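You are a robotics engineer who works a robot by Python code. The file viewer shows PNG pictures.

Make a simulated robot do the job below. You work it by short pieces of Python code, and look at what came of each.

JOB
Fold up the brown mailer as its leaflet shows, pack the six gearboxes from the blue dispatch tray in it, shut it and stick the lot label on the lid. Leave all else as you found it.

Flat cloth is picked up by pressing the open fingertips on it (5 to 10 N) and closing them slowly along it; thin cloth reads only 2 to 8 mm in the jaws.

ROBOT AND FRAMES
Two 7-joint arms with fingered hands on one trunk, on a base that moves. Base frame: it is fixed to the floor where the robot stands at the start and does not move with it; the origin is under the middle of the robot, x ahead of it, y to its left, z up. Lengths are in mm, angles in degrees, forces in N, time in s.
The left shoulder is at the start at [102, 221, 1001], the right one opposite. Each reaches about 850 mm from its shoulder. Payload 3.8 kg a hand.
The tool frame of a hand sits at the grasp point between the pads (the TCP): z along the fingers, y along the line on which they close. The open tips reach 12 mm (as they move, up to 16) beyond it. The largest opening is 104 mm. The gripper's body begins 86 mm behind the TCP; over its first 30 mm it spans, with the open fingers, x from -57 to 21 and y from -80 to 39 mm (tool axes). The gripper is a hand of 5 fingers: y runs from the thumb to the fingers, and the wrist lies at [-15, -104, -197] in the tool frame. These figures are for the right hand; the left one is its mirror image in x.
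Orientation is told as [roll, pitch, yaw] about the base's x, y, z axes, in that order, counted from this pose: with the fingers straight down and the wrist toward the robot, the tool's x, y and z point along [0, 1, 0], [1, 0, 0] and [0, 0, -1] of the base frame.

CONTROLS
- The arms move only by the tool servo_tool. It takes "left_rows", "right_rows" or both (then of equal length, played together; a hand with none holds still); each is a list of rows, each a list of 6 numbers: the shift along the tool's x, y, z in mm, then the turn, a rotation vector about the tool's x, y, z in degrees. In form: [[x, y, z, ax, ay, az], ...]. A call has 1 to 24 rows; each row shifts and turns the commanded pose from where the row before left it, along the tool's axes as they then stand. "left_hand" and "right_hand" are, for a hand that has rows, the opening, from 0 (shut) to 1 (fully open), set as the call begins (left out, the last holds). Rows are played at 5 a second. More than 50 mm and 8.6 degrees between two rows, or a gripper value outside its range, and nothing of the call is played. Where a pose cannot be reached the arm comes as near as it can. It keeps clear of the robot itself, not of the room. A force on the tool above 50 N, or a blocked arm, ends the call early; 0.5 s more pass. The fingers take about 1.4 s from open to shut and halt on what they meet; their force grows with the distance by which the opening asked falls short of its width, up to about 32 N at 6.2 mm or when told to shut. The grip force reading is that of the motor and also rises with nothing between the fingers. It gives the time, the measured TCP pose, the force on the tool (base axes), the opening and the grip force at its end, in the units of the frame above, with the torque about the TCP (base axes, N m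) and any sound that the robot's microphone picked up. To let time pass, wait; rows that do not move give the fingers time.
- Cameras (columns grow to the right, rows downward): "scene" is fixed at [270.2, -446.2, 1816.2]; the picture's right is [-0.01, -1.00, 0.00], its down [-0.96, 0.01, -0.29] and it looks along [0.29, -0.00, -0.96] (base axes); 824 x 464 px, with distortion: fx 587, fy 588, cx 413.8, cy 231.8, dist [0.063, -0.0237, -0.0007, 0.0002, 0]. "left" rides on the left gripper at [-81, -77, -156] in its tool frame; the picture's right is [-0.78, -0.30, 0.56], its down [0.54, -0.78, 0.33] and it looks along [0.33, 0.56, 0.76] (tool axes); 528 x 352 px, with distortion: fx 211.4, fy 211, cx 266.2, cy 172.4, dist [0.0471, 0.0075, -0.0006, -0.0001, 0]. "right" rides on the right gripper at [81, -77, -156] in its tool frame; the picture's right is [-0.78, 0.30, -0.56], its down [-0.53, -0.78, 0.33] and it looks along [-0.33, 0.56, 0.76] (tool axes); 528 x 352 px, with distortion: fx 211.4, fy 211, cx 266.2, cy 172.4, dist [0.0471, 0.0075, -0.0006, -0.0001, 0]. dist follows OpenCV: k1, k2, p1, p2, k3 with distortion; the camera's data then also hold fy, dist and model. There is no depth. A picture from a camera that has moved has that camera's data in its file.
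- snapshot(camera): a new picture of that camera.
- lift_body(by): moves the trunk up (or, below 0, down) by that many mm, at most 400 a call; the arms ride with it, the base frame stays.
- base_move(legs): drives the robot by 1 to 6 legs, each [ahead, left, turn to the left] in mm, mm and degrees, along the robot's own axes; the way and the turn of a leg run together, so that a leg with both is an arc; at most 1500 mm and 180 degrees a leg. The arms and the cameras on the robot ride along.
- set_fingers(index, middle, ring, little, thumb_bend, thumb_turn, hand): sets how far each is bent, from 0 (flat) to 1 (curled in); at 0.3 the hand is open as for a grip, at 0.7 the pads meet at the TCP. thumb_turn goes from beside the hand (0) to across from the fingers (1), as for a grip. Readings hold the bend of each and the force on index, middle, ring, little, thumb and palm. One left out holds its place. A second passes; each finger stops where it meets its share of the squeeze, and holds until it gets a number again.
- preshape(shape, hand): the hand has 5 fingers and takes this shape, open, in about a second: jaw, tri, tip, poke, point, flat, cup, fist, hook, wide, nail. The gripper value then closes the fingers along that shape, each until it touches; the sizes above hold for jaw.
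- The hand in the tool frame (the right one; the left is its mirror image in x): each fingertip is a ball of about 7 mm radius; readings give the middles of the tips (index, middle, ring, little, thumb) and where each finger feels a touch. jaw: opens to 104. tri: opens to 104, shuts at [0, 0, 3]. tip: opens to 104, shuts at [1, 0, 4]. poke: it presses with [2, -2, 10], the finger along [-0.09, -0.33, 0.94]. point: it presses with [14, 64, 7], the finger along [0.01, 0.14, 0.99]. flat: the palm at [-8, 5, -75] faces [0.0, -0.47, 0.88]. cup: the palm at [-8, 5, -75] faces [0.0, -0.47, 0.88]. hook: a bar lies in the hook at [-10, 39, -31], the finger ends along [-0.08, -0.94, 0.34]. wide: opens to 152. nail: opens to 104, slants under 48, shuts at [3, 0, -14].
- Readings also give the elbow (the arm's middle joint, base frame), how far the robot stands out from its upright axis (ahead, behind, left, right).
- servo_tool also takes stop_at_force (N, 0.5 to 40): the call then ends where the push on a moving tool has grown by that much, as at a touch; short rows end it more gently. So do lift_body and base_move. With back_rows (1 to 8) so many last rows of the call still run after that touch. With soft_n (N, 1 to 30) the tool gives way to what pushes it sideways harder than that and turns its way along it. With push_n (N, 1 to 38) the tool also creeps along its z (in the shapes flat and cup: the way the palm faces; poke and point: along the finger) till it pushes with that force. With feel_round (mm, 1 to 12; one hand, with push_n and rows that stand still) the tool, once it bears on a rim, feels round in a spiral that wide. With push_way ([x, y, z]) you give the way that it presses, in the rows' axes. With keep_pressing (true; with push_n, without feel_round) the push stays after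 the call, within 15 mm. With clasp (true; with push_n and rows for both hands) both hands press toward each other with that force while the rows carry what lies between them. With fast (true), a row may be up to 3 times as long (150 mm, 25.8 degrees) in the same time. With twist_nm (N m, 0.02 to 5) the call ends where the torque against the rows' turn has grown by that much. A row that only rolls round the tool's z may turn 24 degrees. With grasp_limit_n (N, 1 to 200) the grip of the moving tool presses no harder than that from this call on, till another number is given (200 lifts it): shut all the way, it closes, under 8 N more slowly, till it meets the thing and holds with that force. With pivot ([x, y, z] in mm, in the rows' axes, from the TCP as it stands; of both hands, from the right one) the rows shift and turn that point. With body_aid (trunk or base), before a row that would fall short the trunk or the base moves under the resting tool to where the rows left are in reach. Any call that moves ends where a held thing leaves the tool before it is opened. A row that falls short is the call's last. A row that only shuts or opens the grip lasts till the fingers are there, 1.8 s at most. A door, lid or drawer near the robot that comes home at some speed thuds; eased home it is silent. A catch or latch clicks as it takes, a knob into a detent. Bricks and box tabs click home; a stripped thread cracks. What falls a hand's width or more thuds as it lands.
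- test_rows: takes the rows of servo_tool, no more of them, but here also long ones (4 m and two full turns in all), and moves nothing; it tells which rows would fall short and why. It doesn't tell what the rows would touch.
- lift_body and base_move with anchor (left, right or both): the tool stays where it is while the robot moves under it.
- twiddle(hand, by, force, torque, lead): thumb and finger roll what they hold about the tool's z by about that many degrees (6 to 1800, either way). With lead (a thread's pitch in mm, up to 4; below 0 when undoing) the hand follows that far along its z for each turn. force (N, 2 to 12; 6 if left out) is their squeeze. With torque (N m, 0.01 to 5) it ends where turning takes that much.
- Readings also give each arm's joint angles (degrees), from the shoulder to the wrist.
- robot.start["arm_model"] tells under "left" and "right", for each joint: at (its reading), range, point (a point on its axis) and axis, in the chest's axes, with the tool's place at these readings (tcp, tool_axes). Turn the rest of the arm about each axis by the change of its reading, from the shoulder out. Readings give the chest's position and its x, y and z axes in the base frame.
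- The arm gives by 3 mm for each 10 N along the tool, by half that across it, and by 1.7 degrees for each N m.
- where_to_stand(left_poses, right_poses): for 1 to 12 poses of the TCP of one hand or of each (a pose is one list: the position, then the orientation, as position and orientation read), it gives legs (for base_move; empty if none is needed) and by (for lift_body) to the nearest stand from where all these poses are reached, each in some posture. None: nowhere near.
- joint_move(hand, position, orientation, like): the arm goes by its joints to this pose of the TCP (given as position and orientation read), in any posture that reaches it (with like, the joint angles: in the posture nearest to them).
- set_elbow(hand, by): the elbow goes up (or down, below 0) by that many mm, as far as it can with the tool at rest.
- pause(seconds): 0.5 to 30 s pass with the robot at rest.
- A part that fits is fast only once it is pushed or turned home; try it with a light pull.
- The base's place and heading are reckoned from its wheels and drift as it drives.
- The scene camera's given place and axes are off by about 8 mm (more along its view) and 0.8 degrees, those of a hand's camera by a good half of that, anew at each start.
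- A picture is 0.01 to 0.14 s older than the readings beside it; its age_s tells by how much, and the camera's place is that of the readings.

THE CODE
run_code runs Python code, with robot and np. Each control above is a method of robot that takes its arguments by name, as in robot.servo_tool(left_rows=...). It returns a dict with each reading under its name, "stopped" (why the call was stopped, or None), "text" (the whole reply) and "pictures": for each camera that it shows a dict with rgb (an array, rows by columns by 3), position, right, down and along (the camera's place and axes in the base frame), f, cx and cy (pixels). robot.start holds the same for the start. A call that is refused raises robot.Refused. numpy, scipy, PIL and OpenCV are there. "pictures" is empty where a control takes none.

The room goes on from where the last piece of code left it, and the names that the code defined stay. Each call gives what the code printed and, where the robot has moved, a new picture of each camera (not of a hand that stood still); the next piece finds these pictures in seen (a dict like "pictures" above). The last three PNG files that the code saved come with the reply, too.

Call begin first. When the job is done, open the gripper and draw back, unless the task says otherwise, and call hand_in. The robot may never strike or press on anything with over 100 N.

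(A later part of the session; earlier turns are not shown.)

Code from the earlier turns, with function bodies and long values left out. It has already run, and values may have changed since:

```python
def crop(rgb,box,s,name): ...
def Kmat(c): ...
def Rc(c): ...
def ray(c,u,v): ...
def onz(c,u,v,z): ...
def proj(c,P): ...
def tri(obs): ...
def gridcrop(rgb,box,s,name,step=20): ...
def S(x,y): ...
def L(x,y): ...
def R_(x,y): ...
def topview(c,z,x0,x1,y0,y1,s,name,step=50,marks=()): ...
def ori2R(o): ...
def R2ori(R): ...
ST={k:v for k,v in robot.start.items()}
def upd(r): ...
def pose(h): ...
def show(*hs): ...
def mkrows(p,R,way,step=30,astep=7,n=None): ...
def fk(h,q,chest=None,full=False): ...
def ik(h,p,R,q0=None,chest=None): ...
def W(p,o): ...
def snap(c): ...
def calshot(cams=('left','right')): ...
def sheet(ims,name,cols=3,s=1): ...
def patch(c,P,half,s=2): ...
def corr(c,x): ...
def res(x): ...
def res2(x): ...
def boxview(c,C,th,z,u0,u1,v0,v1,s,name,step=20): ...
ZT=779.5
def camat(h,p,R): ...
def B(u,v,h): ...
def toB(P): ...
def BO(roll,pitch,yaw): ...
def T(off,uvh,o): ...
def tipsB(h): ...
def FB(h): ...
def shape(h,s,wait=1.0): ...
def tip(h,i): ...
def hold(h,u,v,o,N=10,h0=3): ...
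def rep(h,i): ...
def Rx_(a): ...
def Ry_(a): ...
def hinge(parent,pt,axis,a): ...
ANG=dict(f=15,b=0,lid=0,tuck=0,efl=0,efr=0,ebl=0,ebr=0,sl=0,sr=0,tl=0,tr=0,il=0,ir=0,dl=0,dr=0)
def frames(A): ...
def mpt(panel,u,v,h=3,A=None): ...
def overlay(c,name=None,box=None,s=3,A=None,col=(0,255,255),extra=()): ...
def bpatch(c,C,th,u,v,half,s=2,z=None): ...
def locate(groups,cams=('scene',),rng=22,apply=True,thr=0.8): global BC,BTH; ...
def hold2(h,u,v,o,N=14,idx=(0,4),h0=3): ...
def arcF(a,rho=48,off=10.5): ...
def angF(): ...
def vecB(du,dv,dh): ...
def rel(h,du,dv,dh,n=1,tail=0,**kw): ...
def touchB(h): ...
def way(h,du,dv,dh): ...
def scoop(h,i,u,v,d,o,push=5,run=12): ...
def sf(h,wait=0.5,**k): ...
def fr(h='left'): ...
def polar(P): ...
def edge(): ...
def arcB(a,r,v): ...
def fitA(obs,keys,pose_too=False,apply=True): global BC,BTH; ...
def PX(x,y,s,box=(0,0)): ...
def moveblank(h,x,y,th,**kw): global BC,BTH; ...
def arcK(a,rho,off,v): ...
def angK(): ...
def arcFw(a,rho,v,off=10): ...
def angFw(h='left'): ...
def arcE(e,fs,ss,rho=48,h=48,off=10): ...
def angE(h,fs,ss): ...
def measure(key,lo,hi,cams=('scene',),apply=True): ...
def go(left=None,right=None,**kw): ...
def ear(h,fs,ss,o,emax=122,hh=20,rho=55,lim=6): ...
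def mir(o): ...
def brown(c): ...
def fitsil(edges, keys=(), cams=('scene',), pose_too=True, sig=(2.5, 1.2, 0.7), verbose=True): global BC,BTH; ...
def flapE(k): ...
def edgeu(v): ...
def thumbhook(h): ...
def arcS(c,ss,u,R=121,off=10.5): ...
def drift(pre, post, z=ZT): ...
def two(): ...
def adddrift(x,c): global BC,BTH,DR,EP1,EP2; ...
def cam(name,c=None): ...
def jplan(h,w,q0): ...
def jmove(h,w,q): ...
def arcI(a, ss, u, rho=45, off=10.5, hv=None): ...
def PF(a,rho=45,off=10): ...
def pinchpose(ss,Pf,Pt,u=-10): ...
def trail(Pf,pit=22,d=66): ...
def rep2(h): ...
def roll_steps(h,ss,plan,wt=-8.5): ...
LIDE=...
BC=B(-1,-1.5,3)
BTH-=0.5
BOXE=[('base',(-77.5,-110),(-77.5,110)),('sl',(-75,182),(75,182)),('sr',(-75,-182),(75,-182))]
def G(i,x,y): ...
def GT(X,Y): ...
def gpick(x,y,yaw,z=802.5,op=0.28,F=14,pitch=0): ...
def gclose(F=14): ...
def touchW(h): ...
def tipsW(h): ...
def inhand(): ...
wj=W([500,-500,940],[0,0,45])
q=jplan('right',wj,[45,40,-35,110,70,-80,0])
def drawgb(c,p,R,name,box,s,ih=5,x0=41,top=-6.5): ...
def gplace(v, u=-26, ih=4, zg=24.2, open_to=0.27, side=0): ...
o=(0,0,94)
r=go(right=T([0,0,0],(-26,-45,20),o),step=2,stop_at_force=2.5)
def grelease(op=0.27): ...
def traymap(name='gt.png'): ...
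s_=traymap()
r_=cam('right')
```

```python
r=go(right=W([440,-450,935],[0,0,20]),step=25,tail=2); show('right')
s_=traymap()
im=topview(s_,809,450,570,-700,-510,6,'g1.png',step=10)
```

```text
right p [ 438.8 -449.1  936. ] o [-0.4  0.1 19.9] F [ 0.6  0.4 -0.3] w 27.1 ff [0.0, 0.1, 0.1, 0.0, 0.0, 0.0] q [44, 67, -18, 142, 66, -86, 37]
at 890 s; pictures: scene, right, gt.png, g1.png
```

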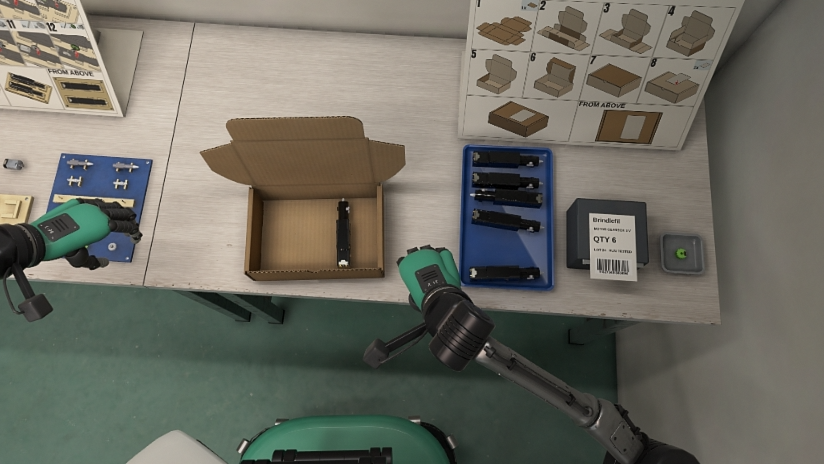

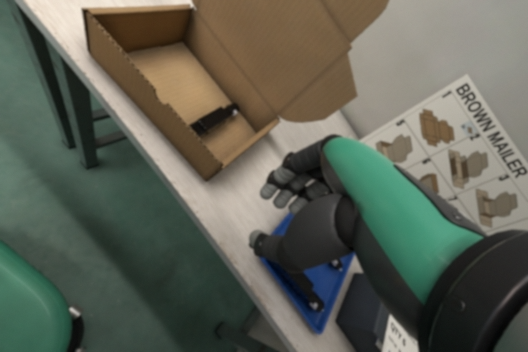

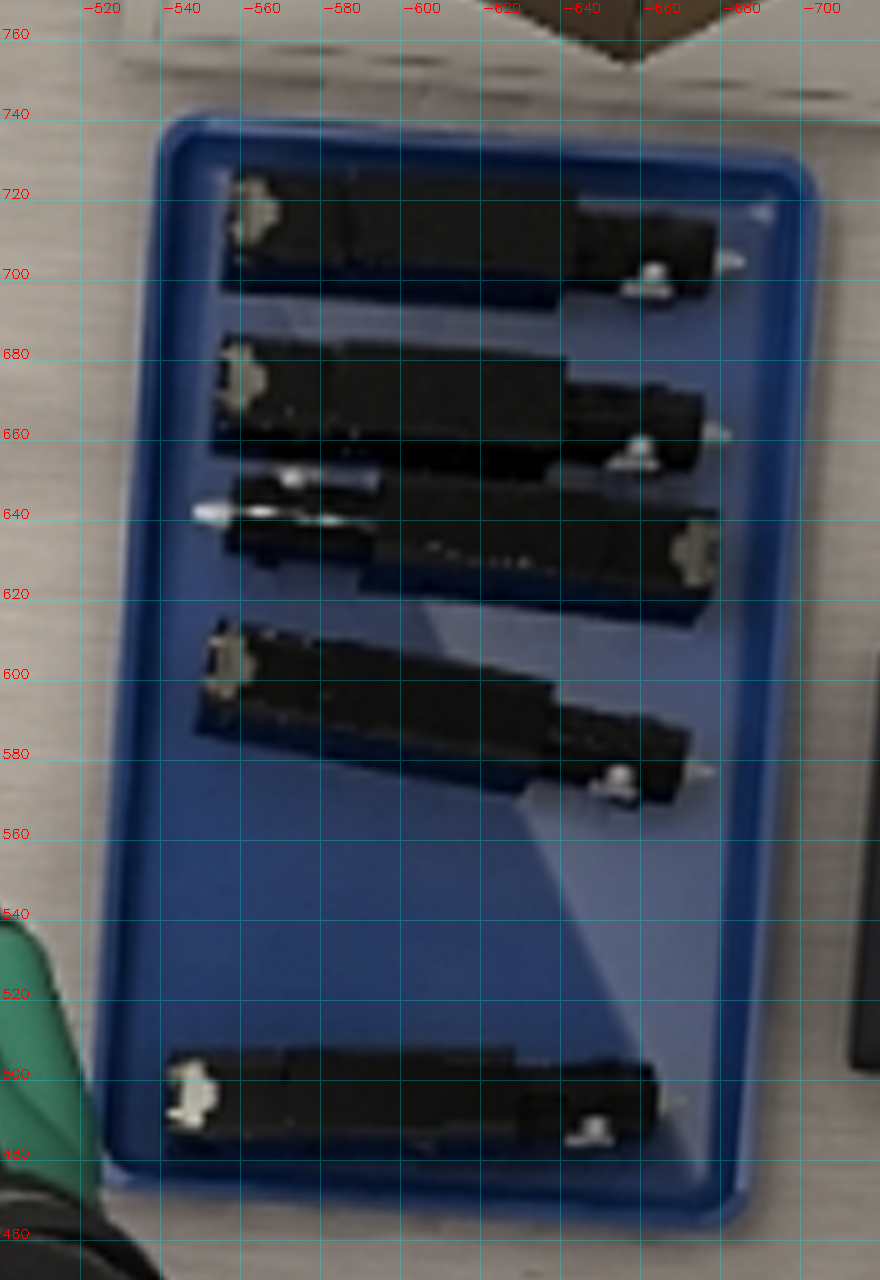

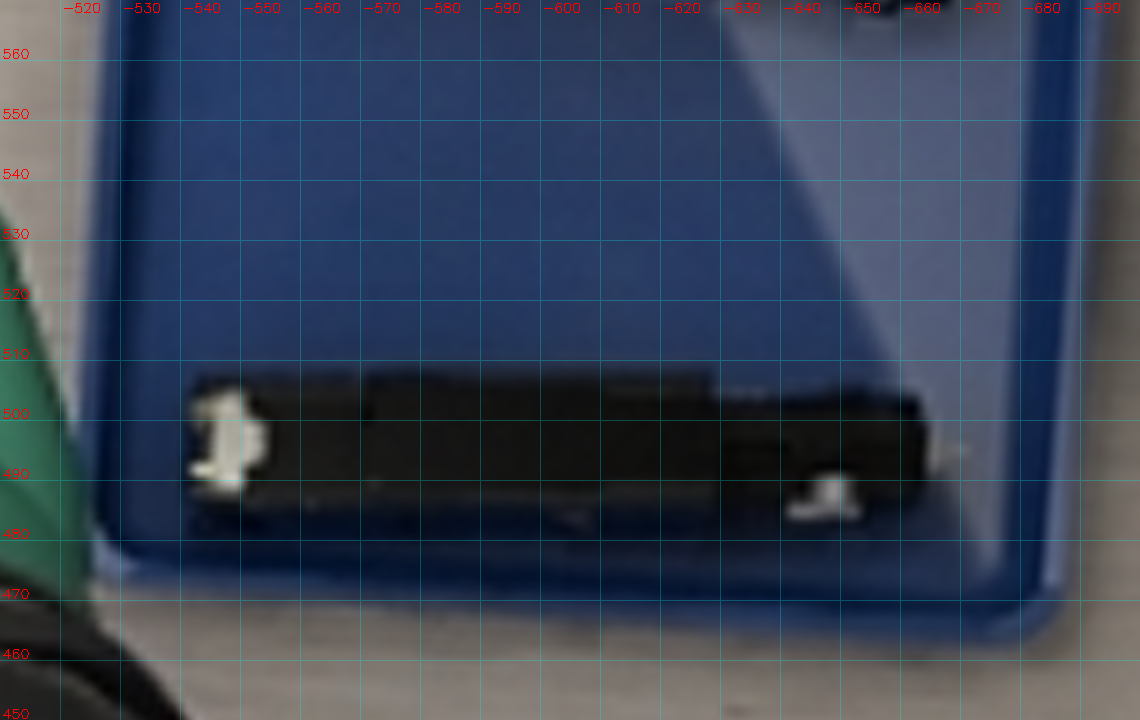

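```python
r=go(right=W([497,-560,905],[0,0,8]),step=25,tail=1); show('right')
r=gpick(497.5,-581,1,z=809,op=0.28)
print(r['stopped'],ST['right_fingertips'],ST.get('right_touch'))
r_=cam('right'); crop(r_['rgb'],(180,120,400,300),4,'r.png')
```

```text
right p [ 495.5 -559.5  906.5] o [-0.2 -0.2  7.9] F [ 0.2  1.1 -0.6] w 27.1 ff [0.0, 0.1, 0.0, 0.0, 0.1, 0.0] q [18, 81, 1, 129, 68, -69, 33]
right p [ 497.4 -581.6  809.8] o [-0.1 -0.3  1.1] F [ 0.   0.5 -0.6] w 27.6 ff [0.0, 0.1, 0.1, 0.1, 0.1, 0.0] q [3, 73, 2, 126, 50, -62, 38]
None [[7.0, 20.8, 4.0], [-10.6, 22.2, 4.1], [-27.2, 22.3, 0.3], [-41.8, 24.0, -12.5], [0.1, -22.6, 3.0]] [[6.2, 11.1, 4.5], [-11.2, 9.9, 4.0], [-26.7, 8.6, 0.2], None, [-1.6, -11.6, 3.1]]
at 895 s; pictures: scene, right, r.png
```

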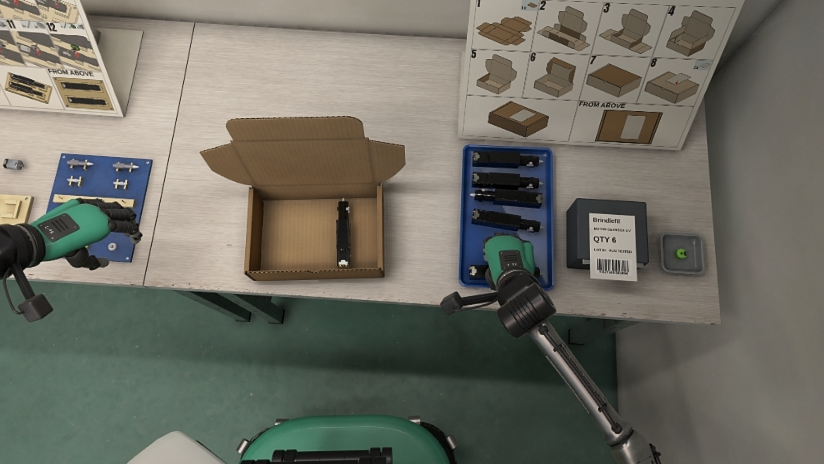

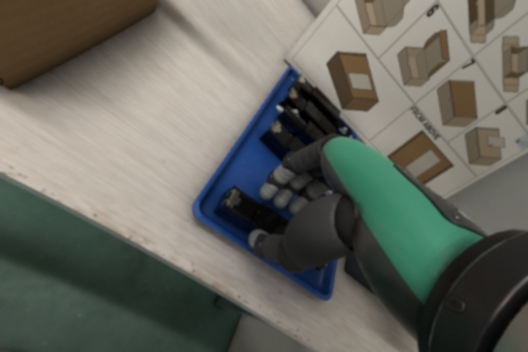

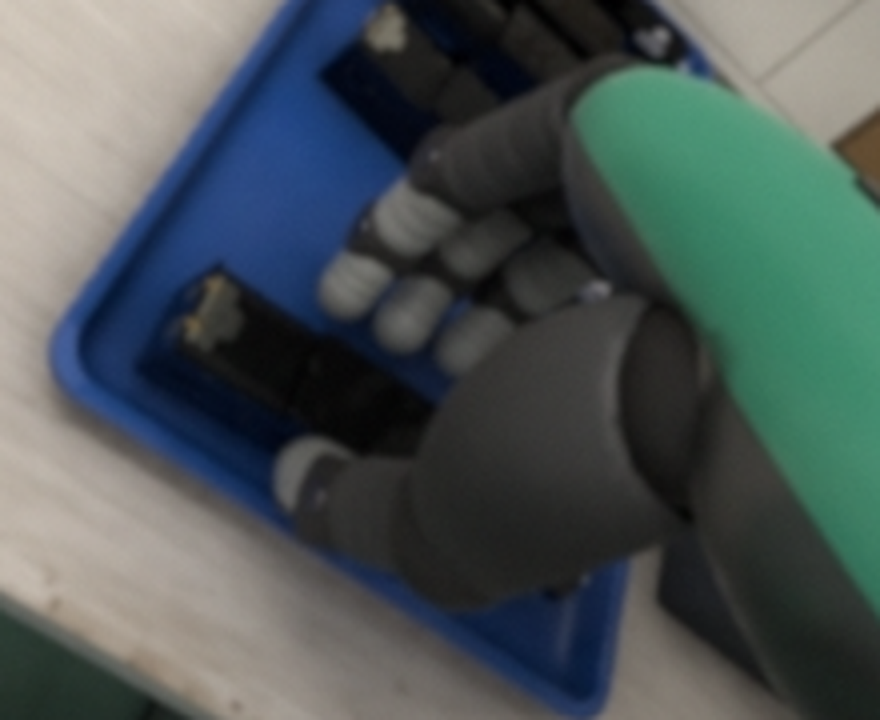

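```python
ST['right_touch']=None
gclose(8)
p,R=pose('right')
if ST['right_width']>12:
    r=go(right=(p+[20,0,0],R),step=4,stop_at_force=5,tail=1); show('right'); print(r['stopped'])
    upd(robot.servo_tool(right_rows=[[0]*6]*4,right_hand=0.28,grasp_limit_n=200)); show('right')
r_=cam('right'); crop(r_['rgb'],(180,120,400,300),4,'r.png')
```

```text
16.9 [4.7, 2.1, 1.2, 0.0, 7.9, 0.1] [[4.7, 17.3, 3.9], [-12.1, 16.0, 3.0], [-27.0, 14.4, -0.5], [-41.5, 14.2, -12.3], [-0.4, -15.7, 2.7]] [-0.3, -0.4, 0.4] [[7.5, 12.9, 4.8], [-11.1, 10.9, 4.8], [-26.8, 8.9, 1.7], None, [0.1, -11.4, 2.8]]
right p [ 515.8 -582.3  811.7] o [-0.2 -0.2  1.1] F [-0.3  0.2  0.2] w 17.0 ff [4.5, 2.3, 1.4, 0.1, 8.1, 0.0] q [14, 70, -7, 123, 50, -65, 35]
None
right p [ 515.9 -582.3  811.9] o [-0.2 -0.3  1.1] F [ 0.8  0.9 -0.9] w 28.5 ff [0.1, 0.0, 0.1, 0.1, 0.0, 0.1] q [14, 70, -7, 123, 50, -65, 35]
at 901 s; pictures: scene, right, r.png
```

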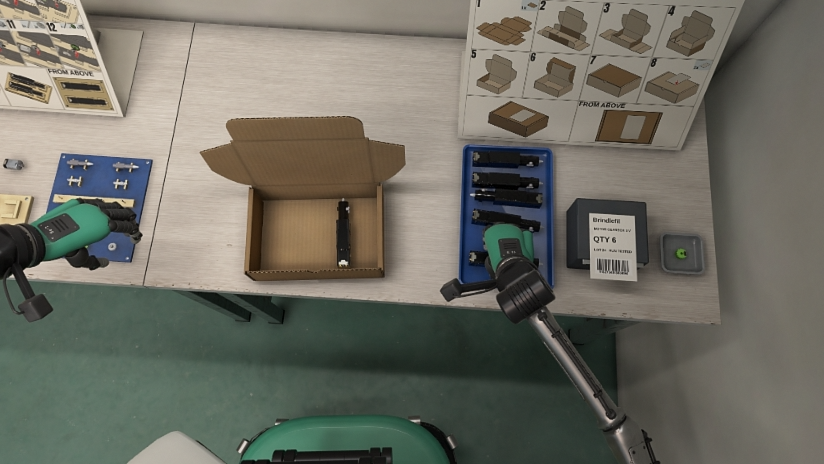

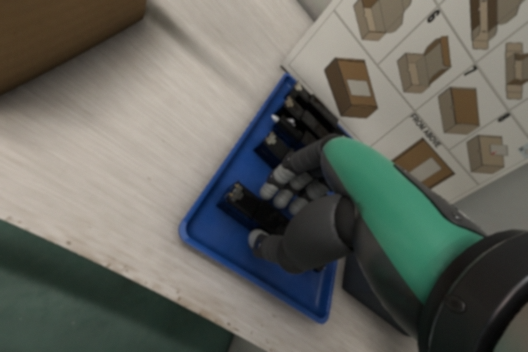

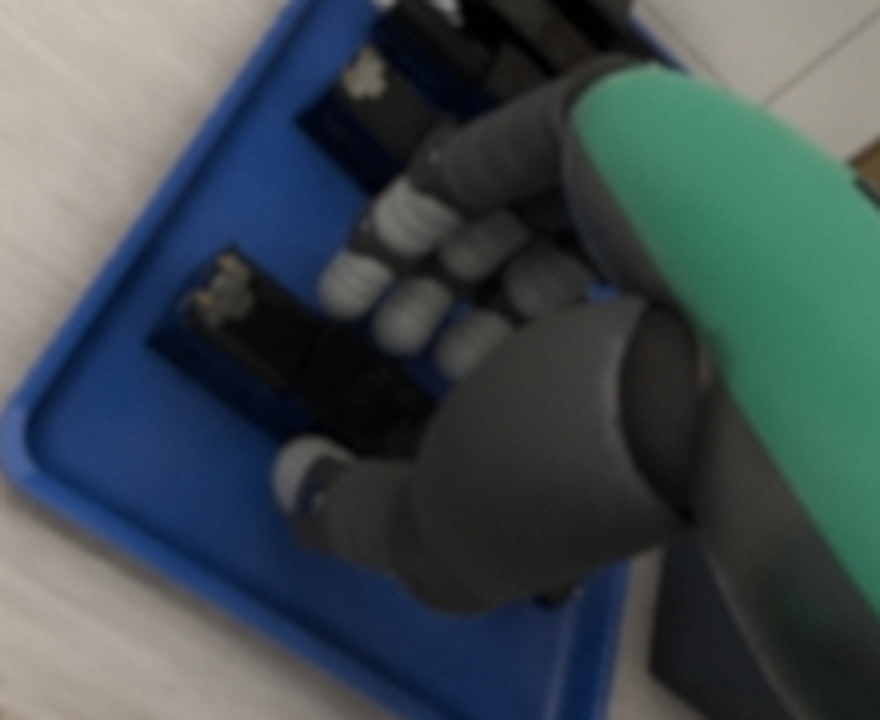

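```python
r=go(right=W([516.5,-582,802.5],[0,0,1]),step=3,stop_at_force=4,tail=1); show('right'); print(r['stopped'])
if not r['stopped']:
    gclose(14); ih=inhand(); print('inhand',ih)
    p,R=pose('right'); zg=p[2]-ZT; print('zg',zg)
    r=go(right=[(p+[0,0,25],R)],step=6,sync=True); r=go(right=[(p+[0,0,100],R)],step=20,tail=2); show('right'); print(r['stopped'])
r_=cam('right'); crop(r_['rgb'],(180,120,400,300),4,'r.png')
```

```text
right p [ 516.2 -582.8  804.7] o [-0.2 -0.3  1.1] F [ 0.2 -0.4  0.4] w 28.5 ff [0.0, 0.0, 0.0, 0.1, 0.0, 0.0] q [13, 70, -7, 122, 49, -64, 35]
None
18.3 [8.3, 2.7, 2.4, 0.0, 13.3, 0.0] [[6.1, 17.5, 4.2], [-11.2, 15.6, 4.4], [-28.3, 11.6, -0.2], [-40.9, 13.0, -12.2], [0.6, -17.6, 2.8]] [0.6, 0.0, -0.2] [[6.7, 12.1, 3.9], [-10.3, 9.8, 4.4], [-26.7, 7.5, -1.0], None, [0.4, -12.3, 2.8]]
inhand 7.840870270924341
zg 25.0
right p [ 516.6 -582.7  903.7] o [-0.2 -0.3  1.1] F [-0.5 -0.2 -0.7] w 18.3 ff [8.1, 2.5, 2.7, 0.0, 13.5, 0.0] q [26, 74, -4, 124, 61, -76, 34]
None
at 906 s; pictures: scene, right, r.png
```

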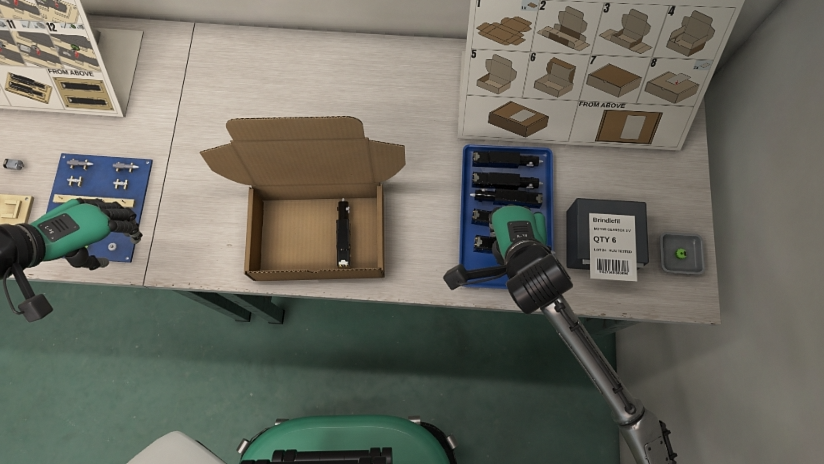

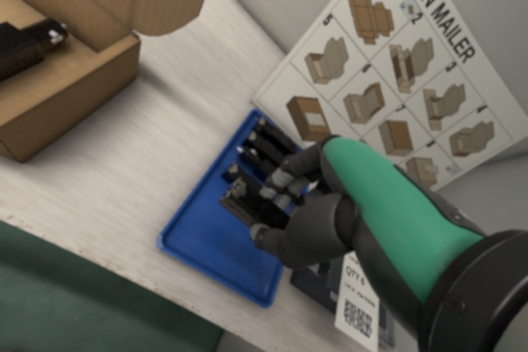

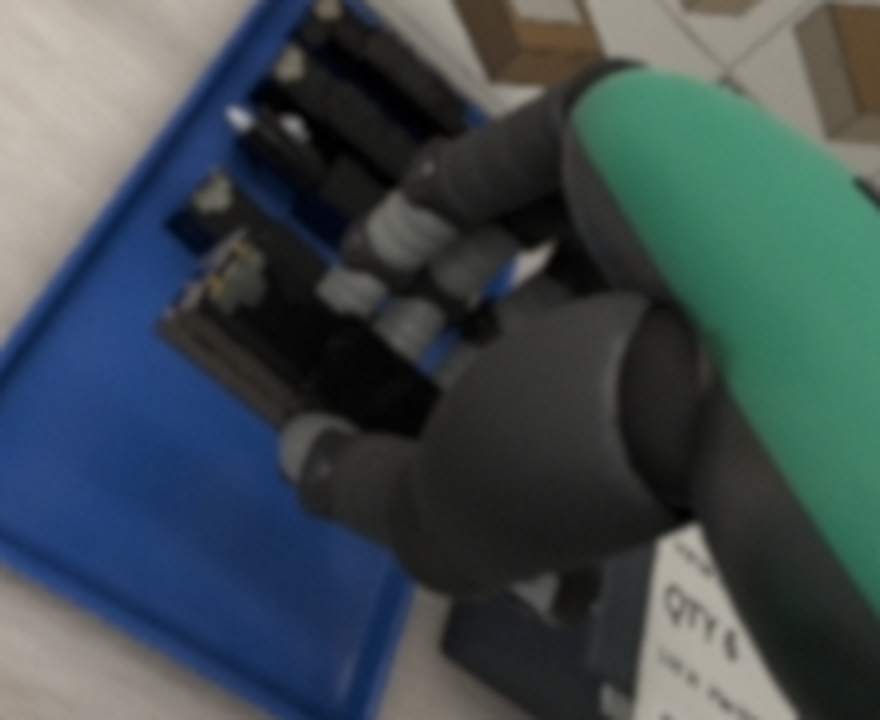

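```python
r=go(right=W([500,-500,930],[0,0,45]),step=20,astep=5,tail=1); show('right'); assert not r['stopped']
ih=7.5
o=(0,0,90+ih); v=-4; u=-26
r=go(right=[T([0,0,0],(u,v-20,135),o),T([0,0,0],(u,v,105),o)],step=20,astep=5,tail=2); show('right'); print(r['stopped'],'out of reach' in r['text'])
s_=cam('scene'); p,R=pose('right')
drawgb(s_,p,R,'d1.png',(240,160,420,300),5,ih=ih,x0=40)
r_=cam('right'); drawgb(r_,p,R,'d2.png',(150,60,450,330),3,ih=ih,x0=40)
```

```text
right p [ 501.  -500.6  928. ] o [-0.1  0.3 44.9] F [ 0.1 -0.2 -0.1] w 18.2 ff [7.9, 2.5, 2.7, 0.0, 13.1, 0.0] q [43, 63, -14, 119, 83, -81, -7]
STOPPED: stopped in row 9 (right hand): the held thing left the tool; the commanded pose is now the measured one
right p [ 531.6 -371.1  919.9] o [ 0.4  0.2 78.9] F [ 0.1 -0.1 -0.4] w 2.6 ff [0.1, 0.0, 0.0, 0.0, 0.1, 0.0] q [64, 37, -34, 102, 84, -92, -31]
stopped in row 9 (right hand): the held thing left the tool; the commanded pose is now the measured one False
at 911 s; pictures: scene, right, d1.png, d2.png
```

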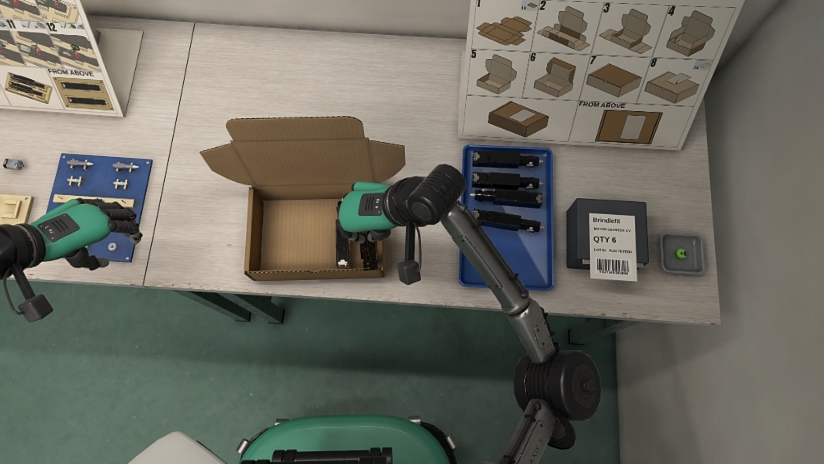

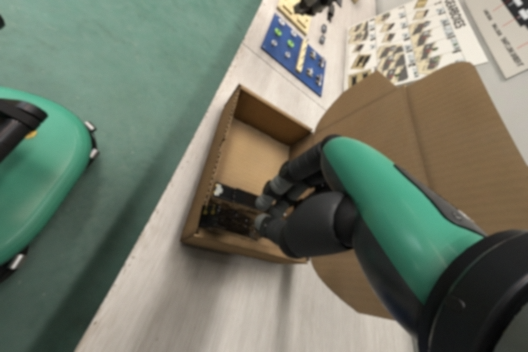

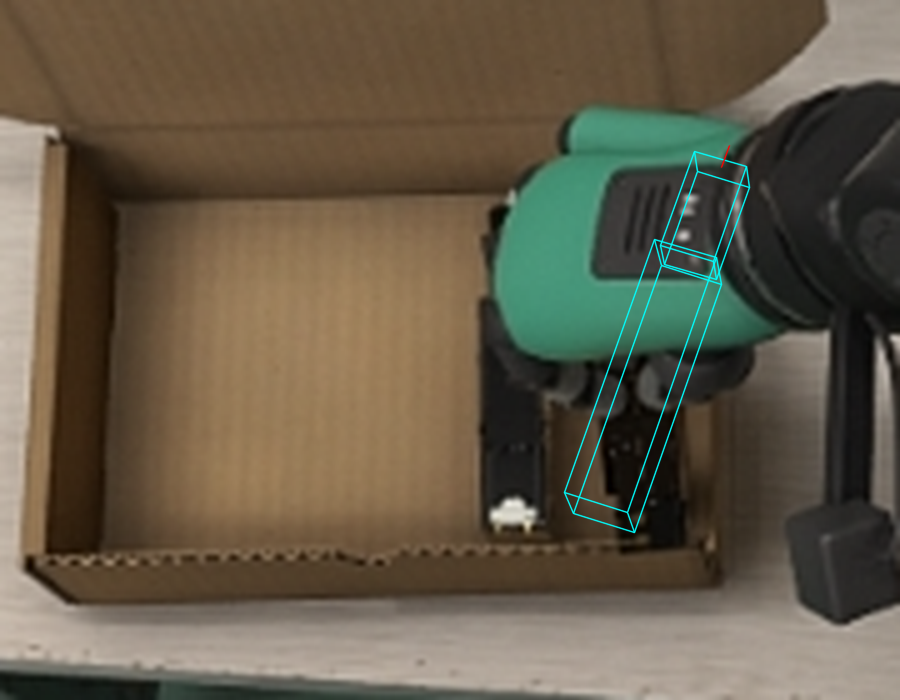

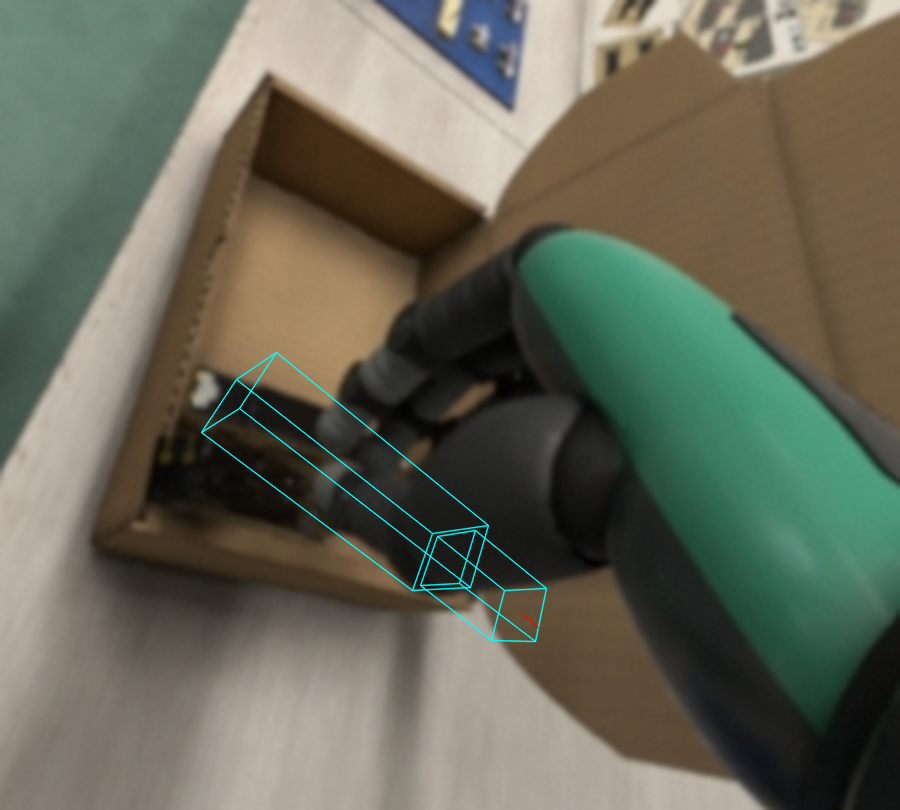

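```python
print(r['text'][:1500])
r=go(right=W([500,-500,935],[0,0,50]),step=20,astep=5,tail=2); show('right')
s_=cam('scene'); crop(s_['rgb'],(190,100,420,300),5,'sc.png')
boxview(s_,BC,BTH,809,-100,100,-130,130,4,'bv.png')
r_=cam('right'); crop(r_['rgb'],(100,0,400,250),4,'r.png')
```

```text
time_s: 910.6
left_position: [518.4, 18.7, 920.0]
left_orientation: [0.0, 0.0, -44.9]
left_force: [-0.6, 0.1, -0.1]
left_torque: [0.01, 0.0, 0.0]
left_width: 40.3
left_gripper_force: 0.0
left_shape: jaw
left_bend: [0.54, 0.54, 0.54, 0.54, 0.55, 1.0]
left_finger forces: [0.0, 0.0, 0.1, 0.0, 0.1, 0.0]
left_fingertips: [[-5.2, 28.5, 5.0], [10.9, 28.2, 3.6], [26.7, 27.6, 0.2], [43.6, 29.2, -11.6], [0.5, -29.8, 2.6]]
left_joint angles: [39.1, 62.5, -9.0, 113.4, 83.6, -81.5, -14.8]
left_elbow: [182.4, 219.9, 974.7]
right_position: [531.6, -371.1, 919.9]
right_orientation: [0.4, 0.2, 78.9]
right_force: [0.1, -0.1, -0.4]
right_torque: [-0.02, 0.0, -0.04]
right_width: 2.6
right_gripper_force: 0.1
right_shape: jaw
right_bend: [0.69, 0.7, 0.7, 0.71, 0.69, 1.0]
right_finger forces: [0.1, 0.0, 0.0, 0.0, 0.1, 0.0]
right_fingertips: [[6.0, 9.0, 3.8], [-10.5, 7.0, 3.9], [-26.9, 5.8, 0.2], [-42.2, 6.3, -12.1], [-0.2, -7.5, 3.3]]
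right_joint angles: [63.9, 37.2, -34.0, 101.6, 84.0, -91.7, -31.1]
right_elbow: [295.3, -642.3, 955.6]
right joints allow a turn about the tool's z of: [210.0, -140.0]
trunk travel left (down, up): [-170.0, 286.0]
robot x, y, heading: [21.2, -258.8, -0.4]
stands out: [578.0, 364.0, 554.0, 465.0]
chest position: [52.1, -258.2, 1094.1]
chest axes: [[0.9771, -0.0036, -0.2126], [0.0039, 1.0, 0.0012], [0.2126, -0.002, 0.9771]]
stopped in row 9 (right hand): the held thing left the tool; the commanded pose is now the measured one
right p [ 500.3 -498.9  933.8] o [-0.1 -0.3 50.1] F [ 0.1 -0.6  0.3] w 0.0 ff [0.1, 0.0, 0.0, 0.1, 0.0, 0.0] q [44, 62, -14, 118, 86, -82, -13]
at 914 s; pictures: scene, right, sc.png, bv.png, r.png
```

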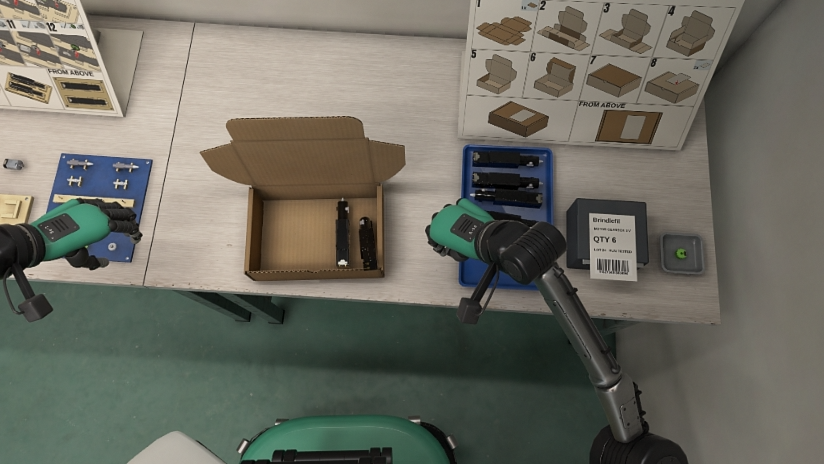

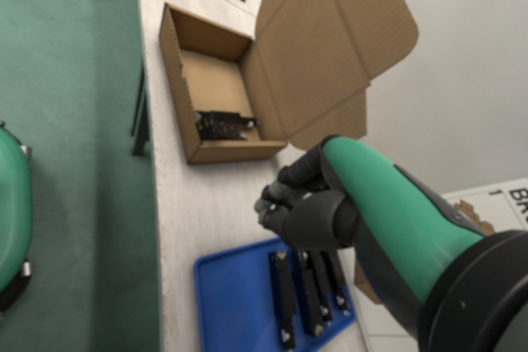

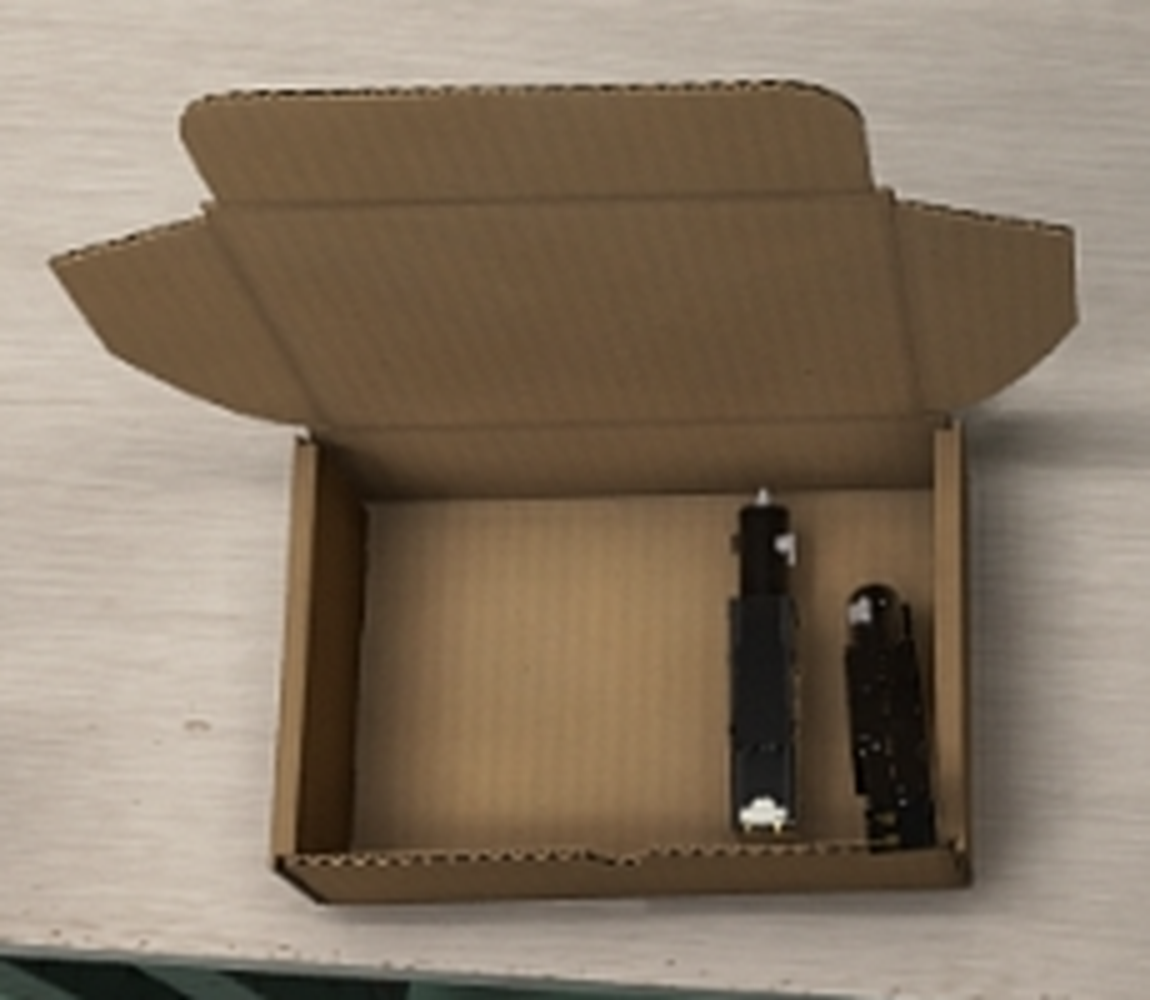

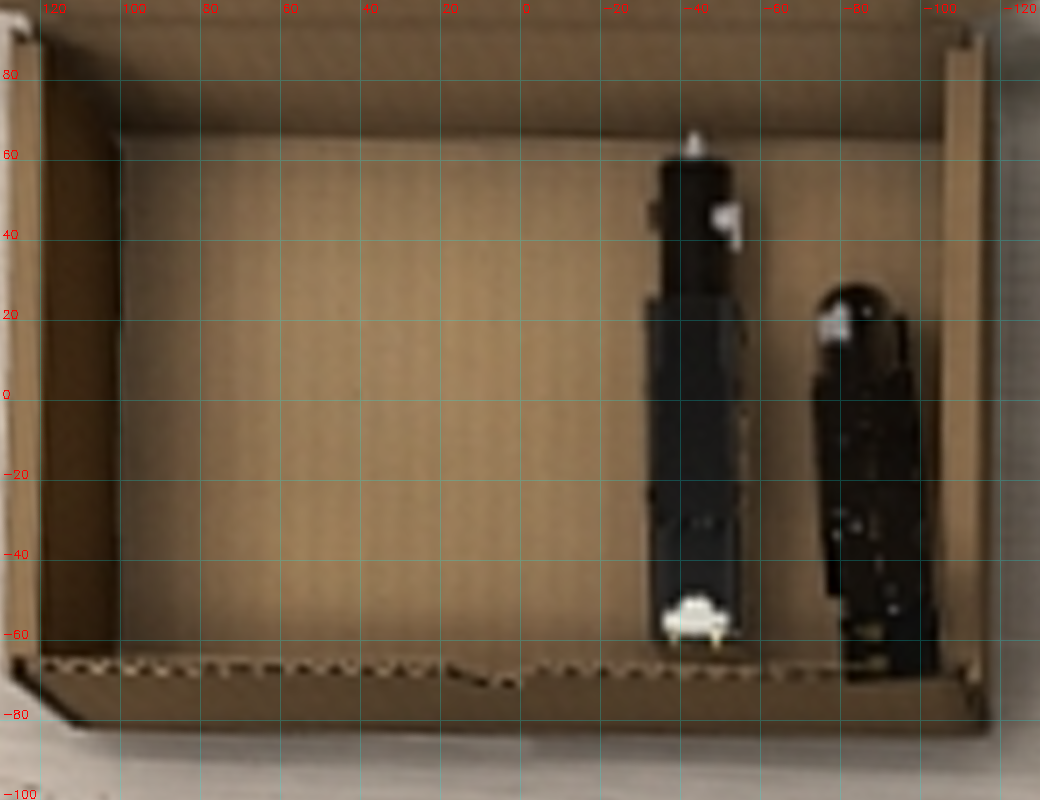

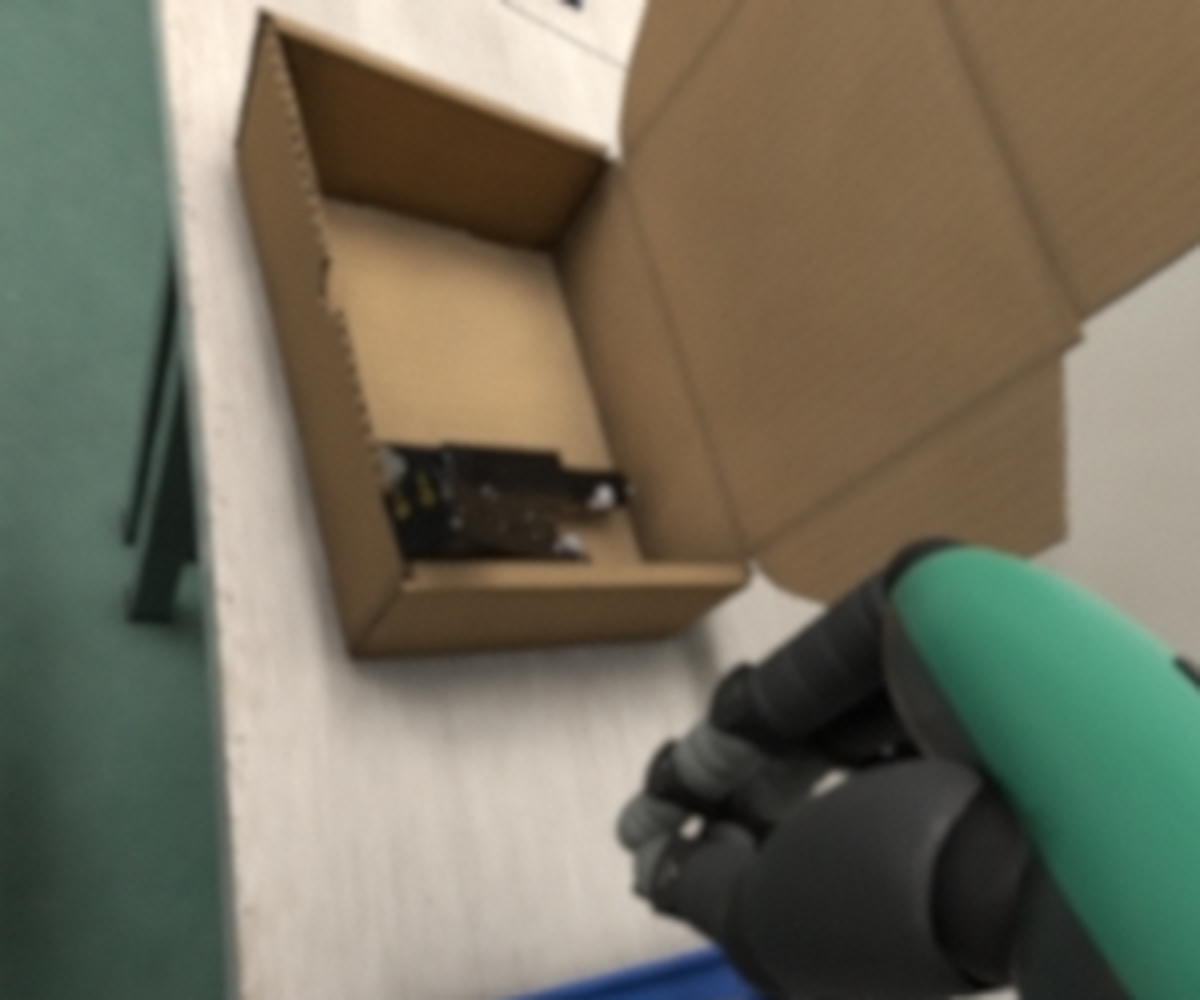

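```python
s_=cam('scene')
r=go(right=W([470,-440,900],[0,0,30]),step=20,astep=5,tail=2); show('right')
c1=cam('right')
r=go(right=W([500,-440,890],[0,-25,70]),step=20,astep=5,tail=2); show('right')
c2=cam('right')
for c,n in((c1,'c1.png'),(c2,'c2.png')):
    uv=proj(c,[B(-40,-90,50)])[0]; b=(int(uv[0]-70),int(uv[1]-60),int(uv[0]+70),int(uv[1]+60)); print(b)
    im=np.clip((c['rgb']/255.)**0.6*255,0,255).astype(np.uint8); crop(im,b,7,n)
```

```text
right p [ 472.1 -439.1  899.2] o [-0.1 -0.2 29.9] F [-0.2  0.6 -0.8] w 0.0 ff [0.1, 0.0, 0.0, 0.1, 0.0, 0.0] q [40, 61, -21, 134, 63, -81, 22]
right p [ 501.5 -439.7  888.1] o [ -0.5 -25.2  70.3] F [0.2 0.2 0.7] w 0.0 ff [0.0, 0.1, 0.1, 0.0, 0.0, 0.0] q [25, 54, -6, 113, 104, -66, -48]
(167, 93, 307, 213)
(173, 138, 313, 258)
at 922 s; pictures: scene, right, c1.png, c2.png
```

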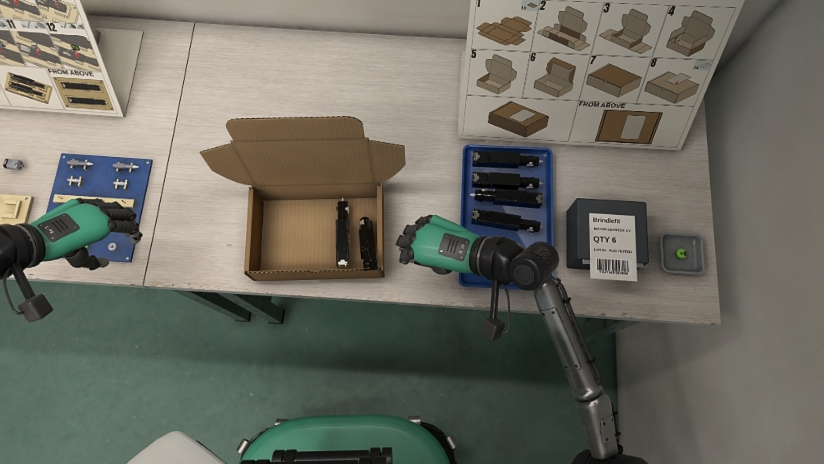

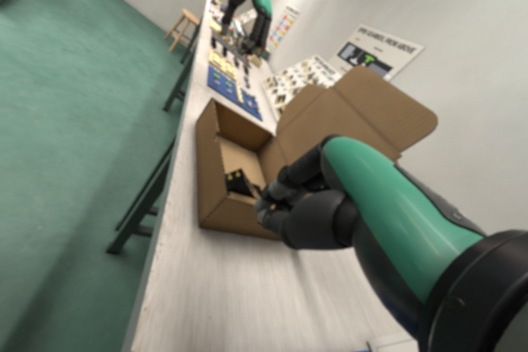

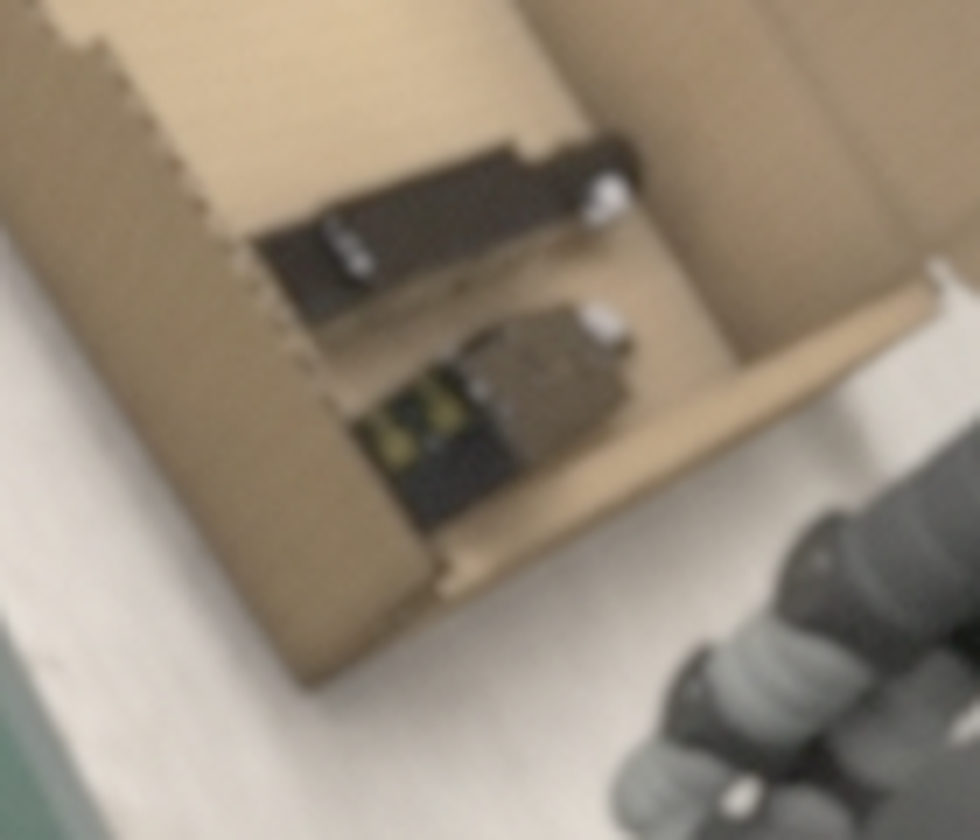

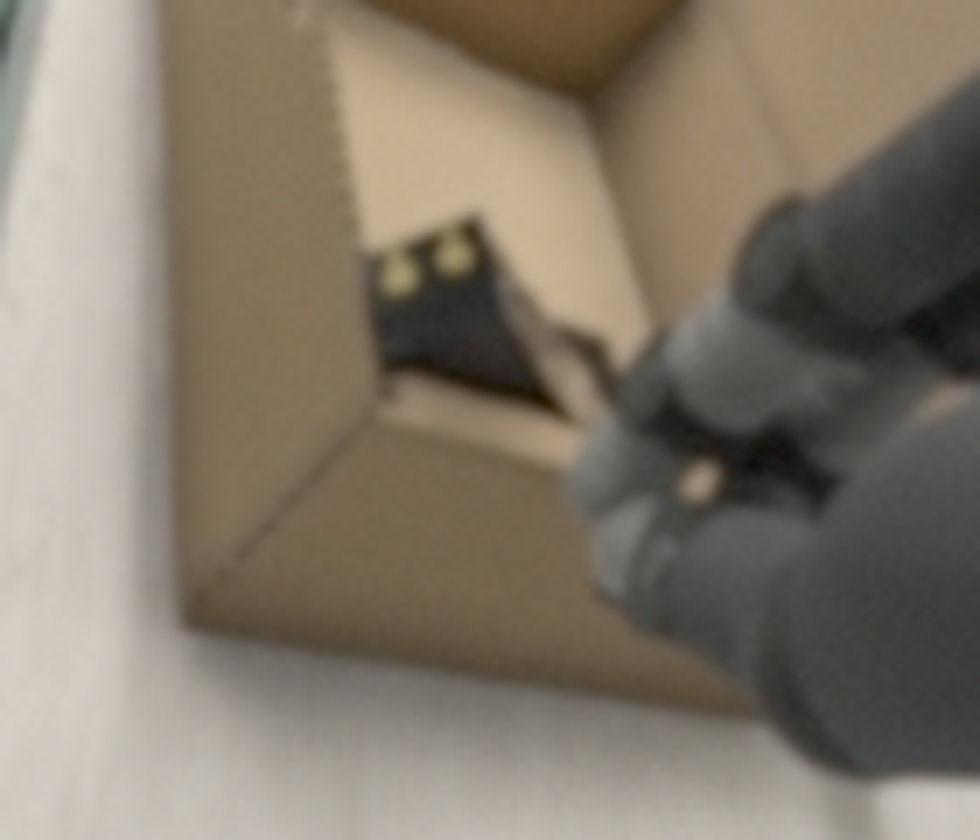

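```python
def px(b,s,x,y): return (b[0]+x/s-.5,b[1]+y/s-.5)
b1=(167,93);b2=(173,138)
for n,a,b in (('TL',(455,360),(478,212)),('BL',(352,428),(365,255)),('t1',(395,445),(398,272)),('t2',(445,405),(453,252)),('corner',(437,585),(383,405)),('foot',(308,688),(188,625))):
    X,e=tri([(c1,*px(b1,7,*a)),(c2,*px(b2,7,*b))]); print(n,toB(X),e)
bc0,bt0=BC.copy(),BTH
fitsil(BOXE+LIDE,keys=('lid',))
print(bc0,bt0)
overlay(c1,'o1.png',box=(130,40,330,240),s=5)
print(ANG)
```

```text
TL [-72.9 -85.1  92.4] [0.5, 0.5]
BL [-84.  -84.4  74.9] [0.3, 0.3]
t1 [-81.2 -90.5  78.7] [0.1, 0.1]
t2 [-74.5 -89.5  86. ] [0.4, 0.4]
corner [ -82.5 -112.6   69.9] [0.6, 0.6]
foot [ -80.1 -112.7    4.1] [0.1, 0.1]
box [ 572.7 -273.   782.6] 0.81 {'lid': -6.5} score 0.255
[ 572.8 -273.   782.6] 0.8604488405982686
{'f': 90, 'b': 89, 'lid': -6.486260460197563, 'tuck': 0, 'efl': 90, 'efr': 90, 'ebl': 90, 'ebr': 90, 'sl': 90, 'sr': 90, 'tl': 90, 'tr': 90, 'il': 90, 'ir': 90, 'dl': 0, 'dr': 0}
at 924 s; pictures: o1.png
```

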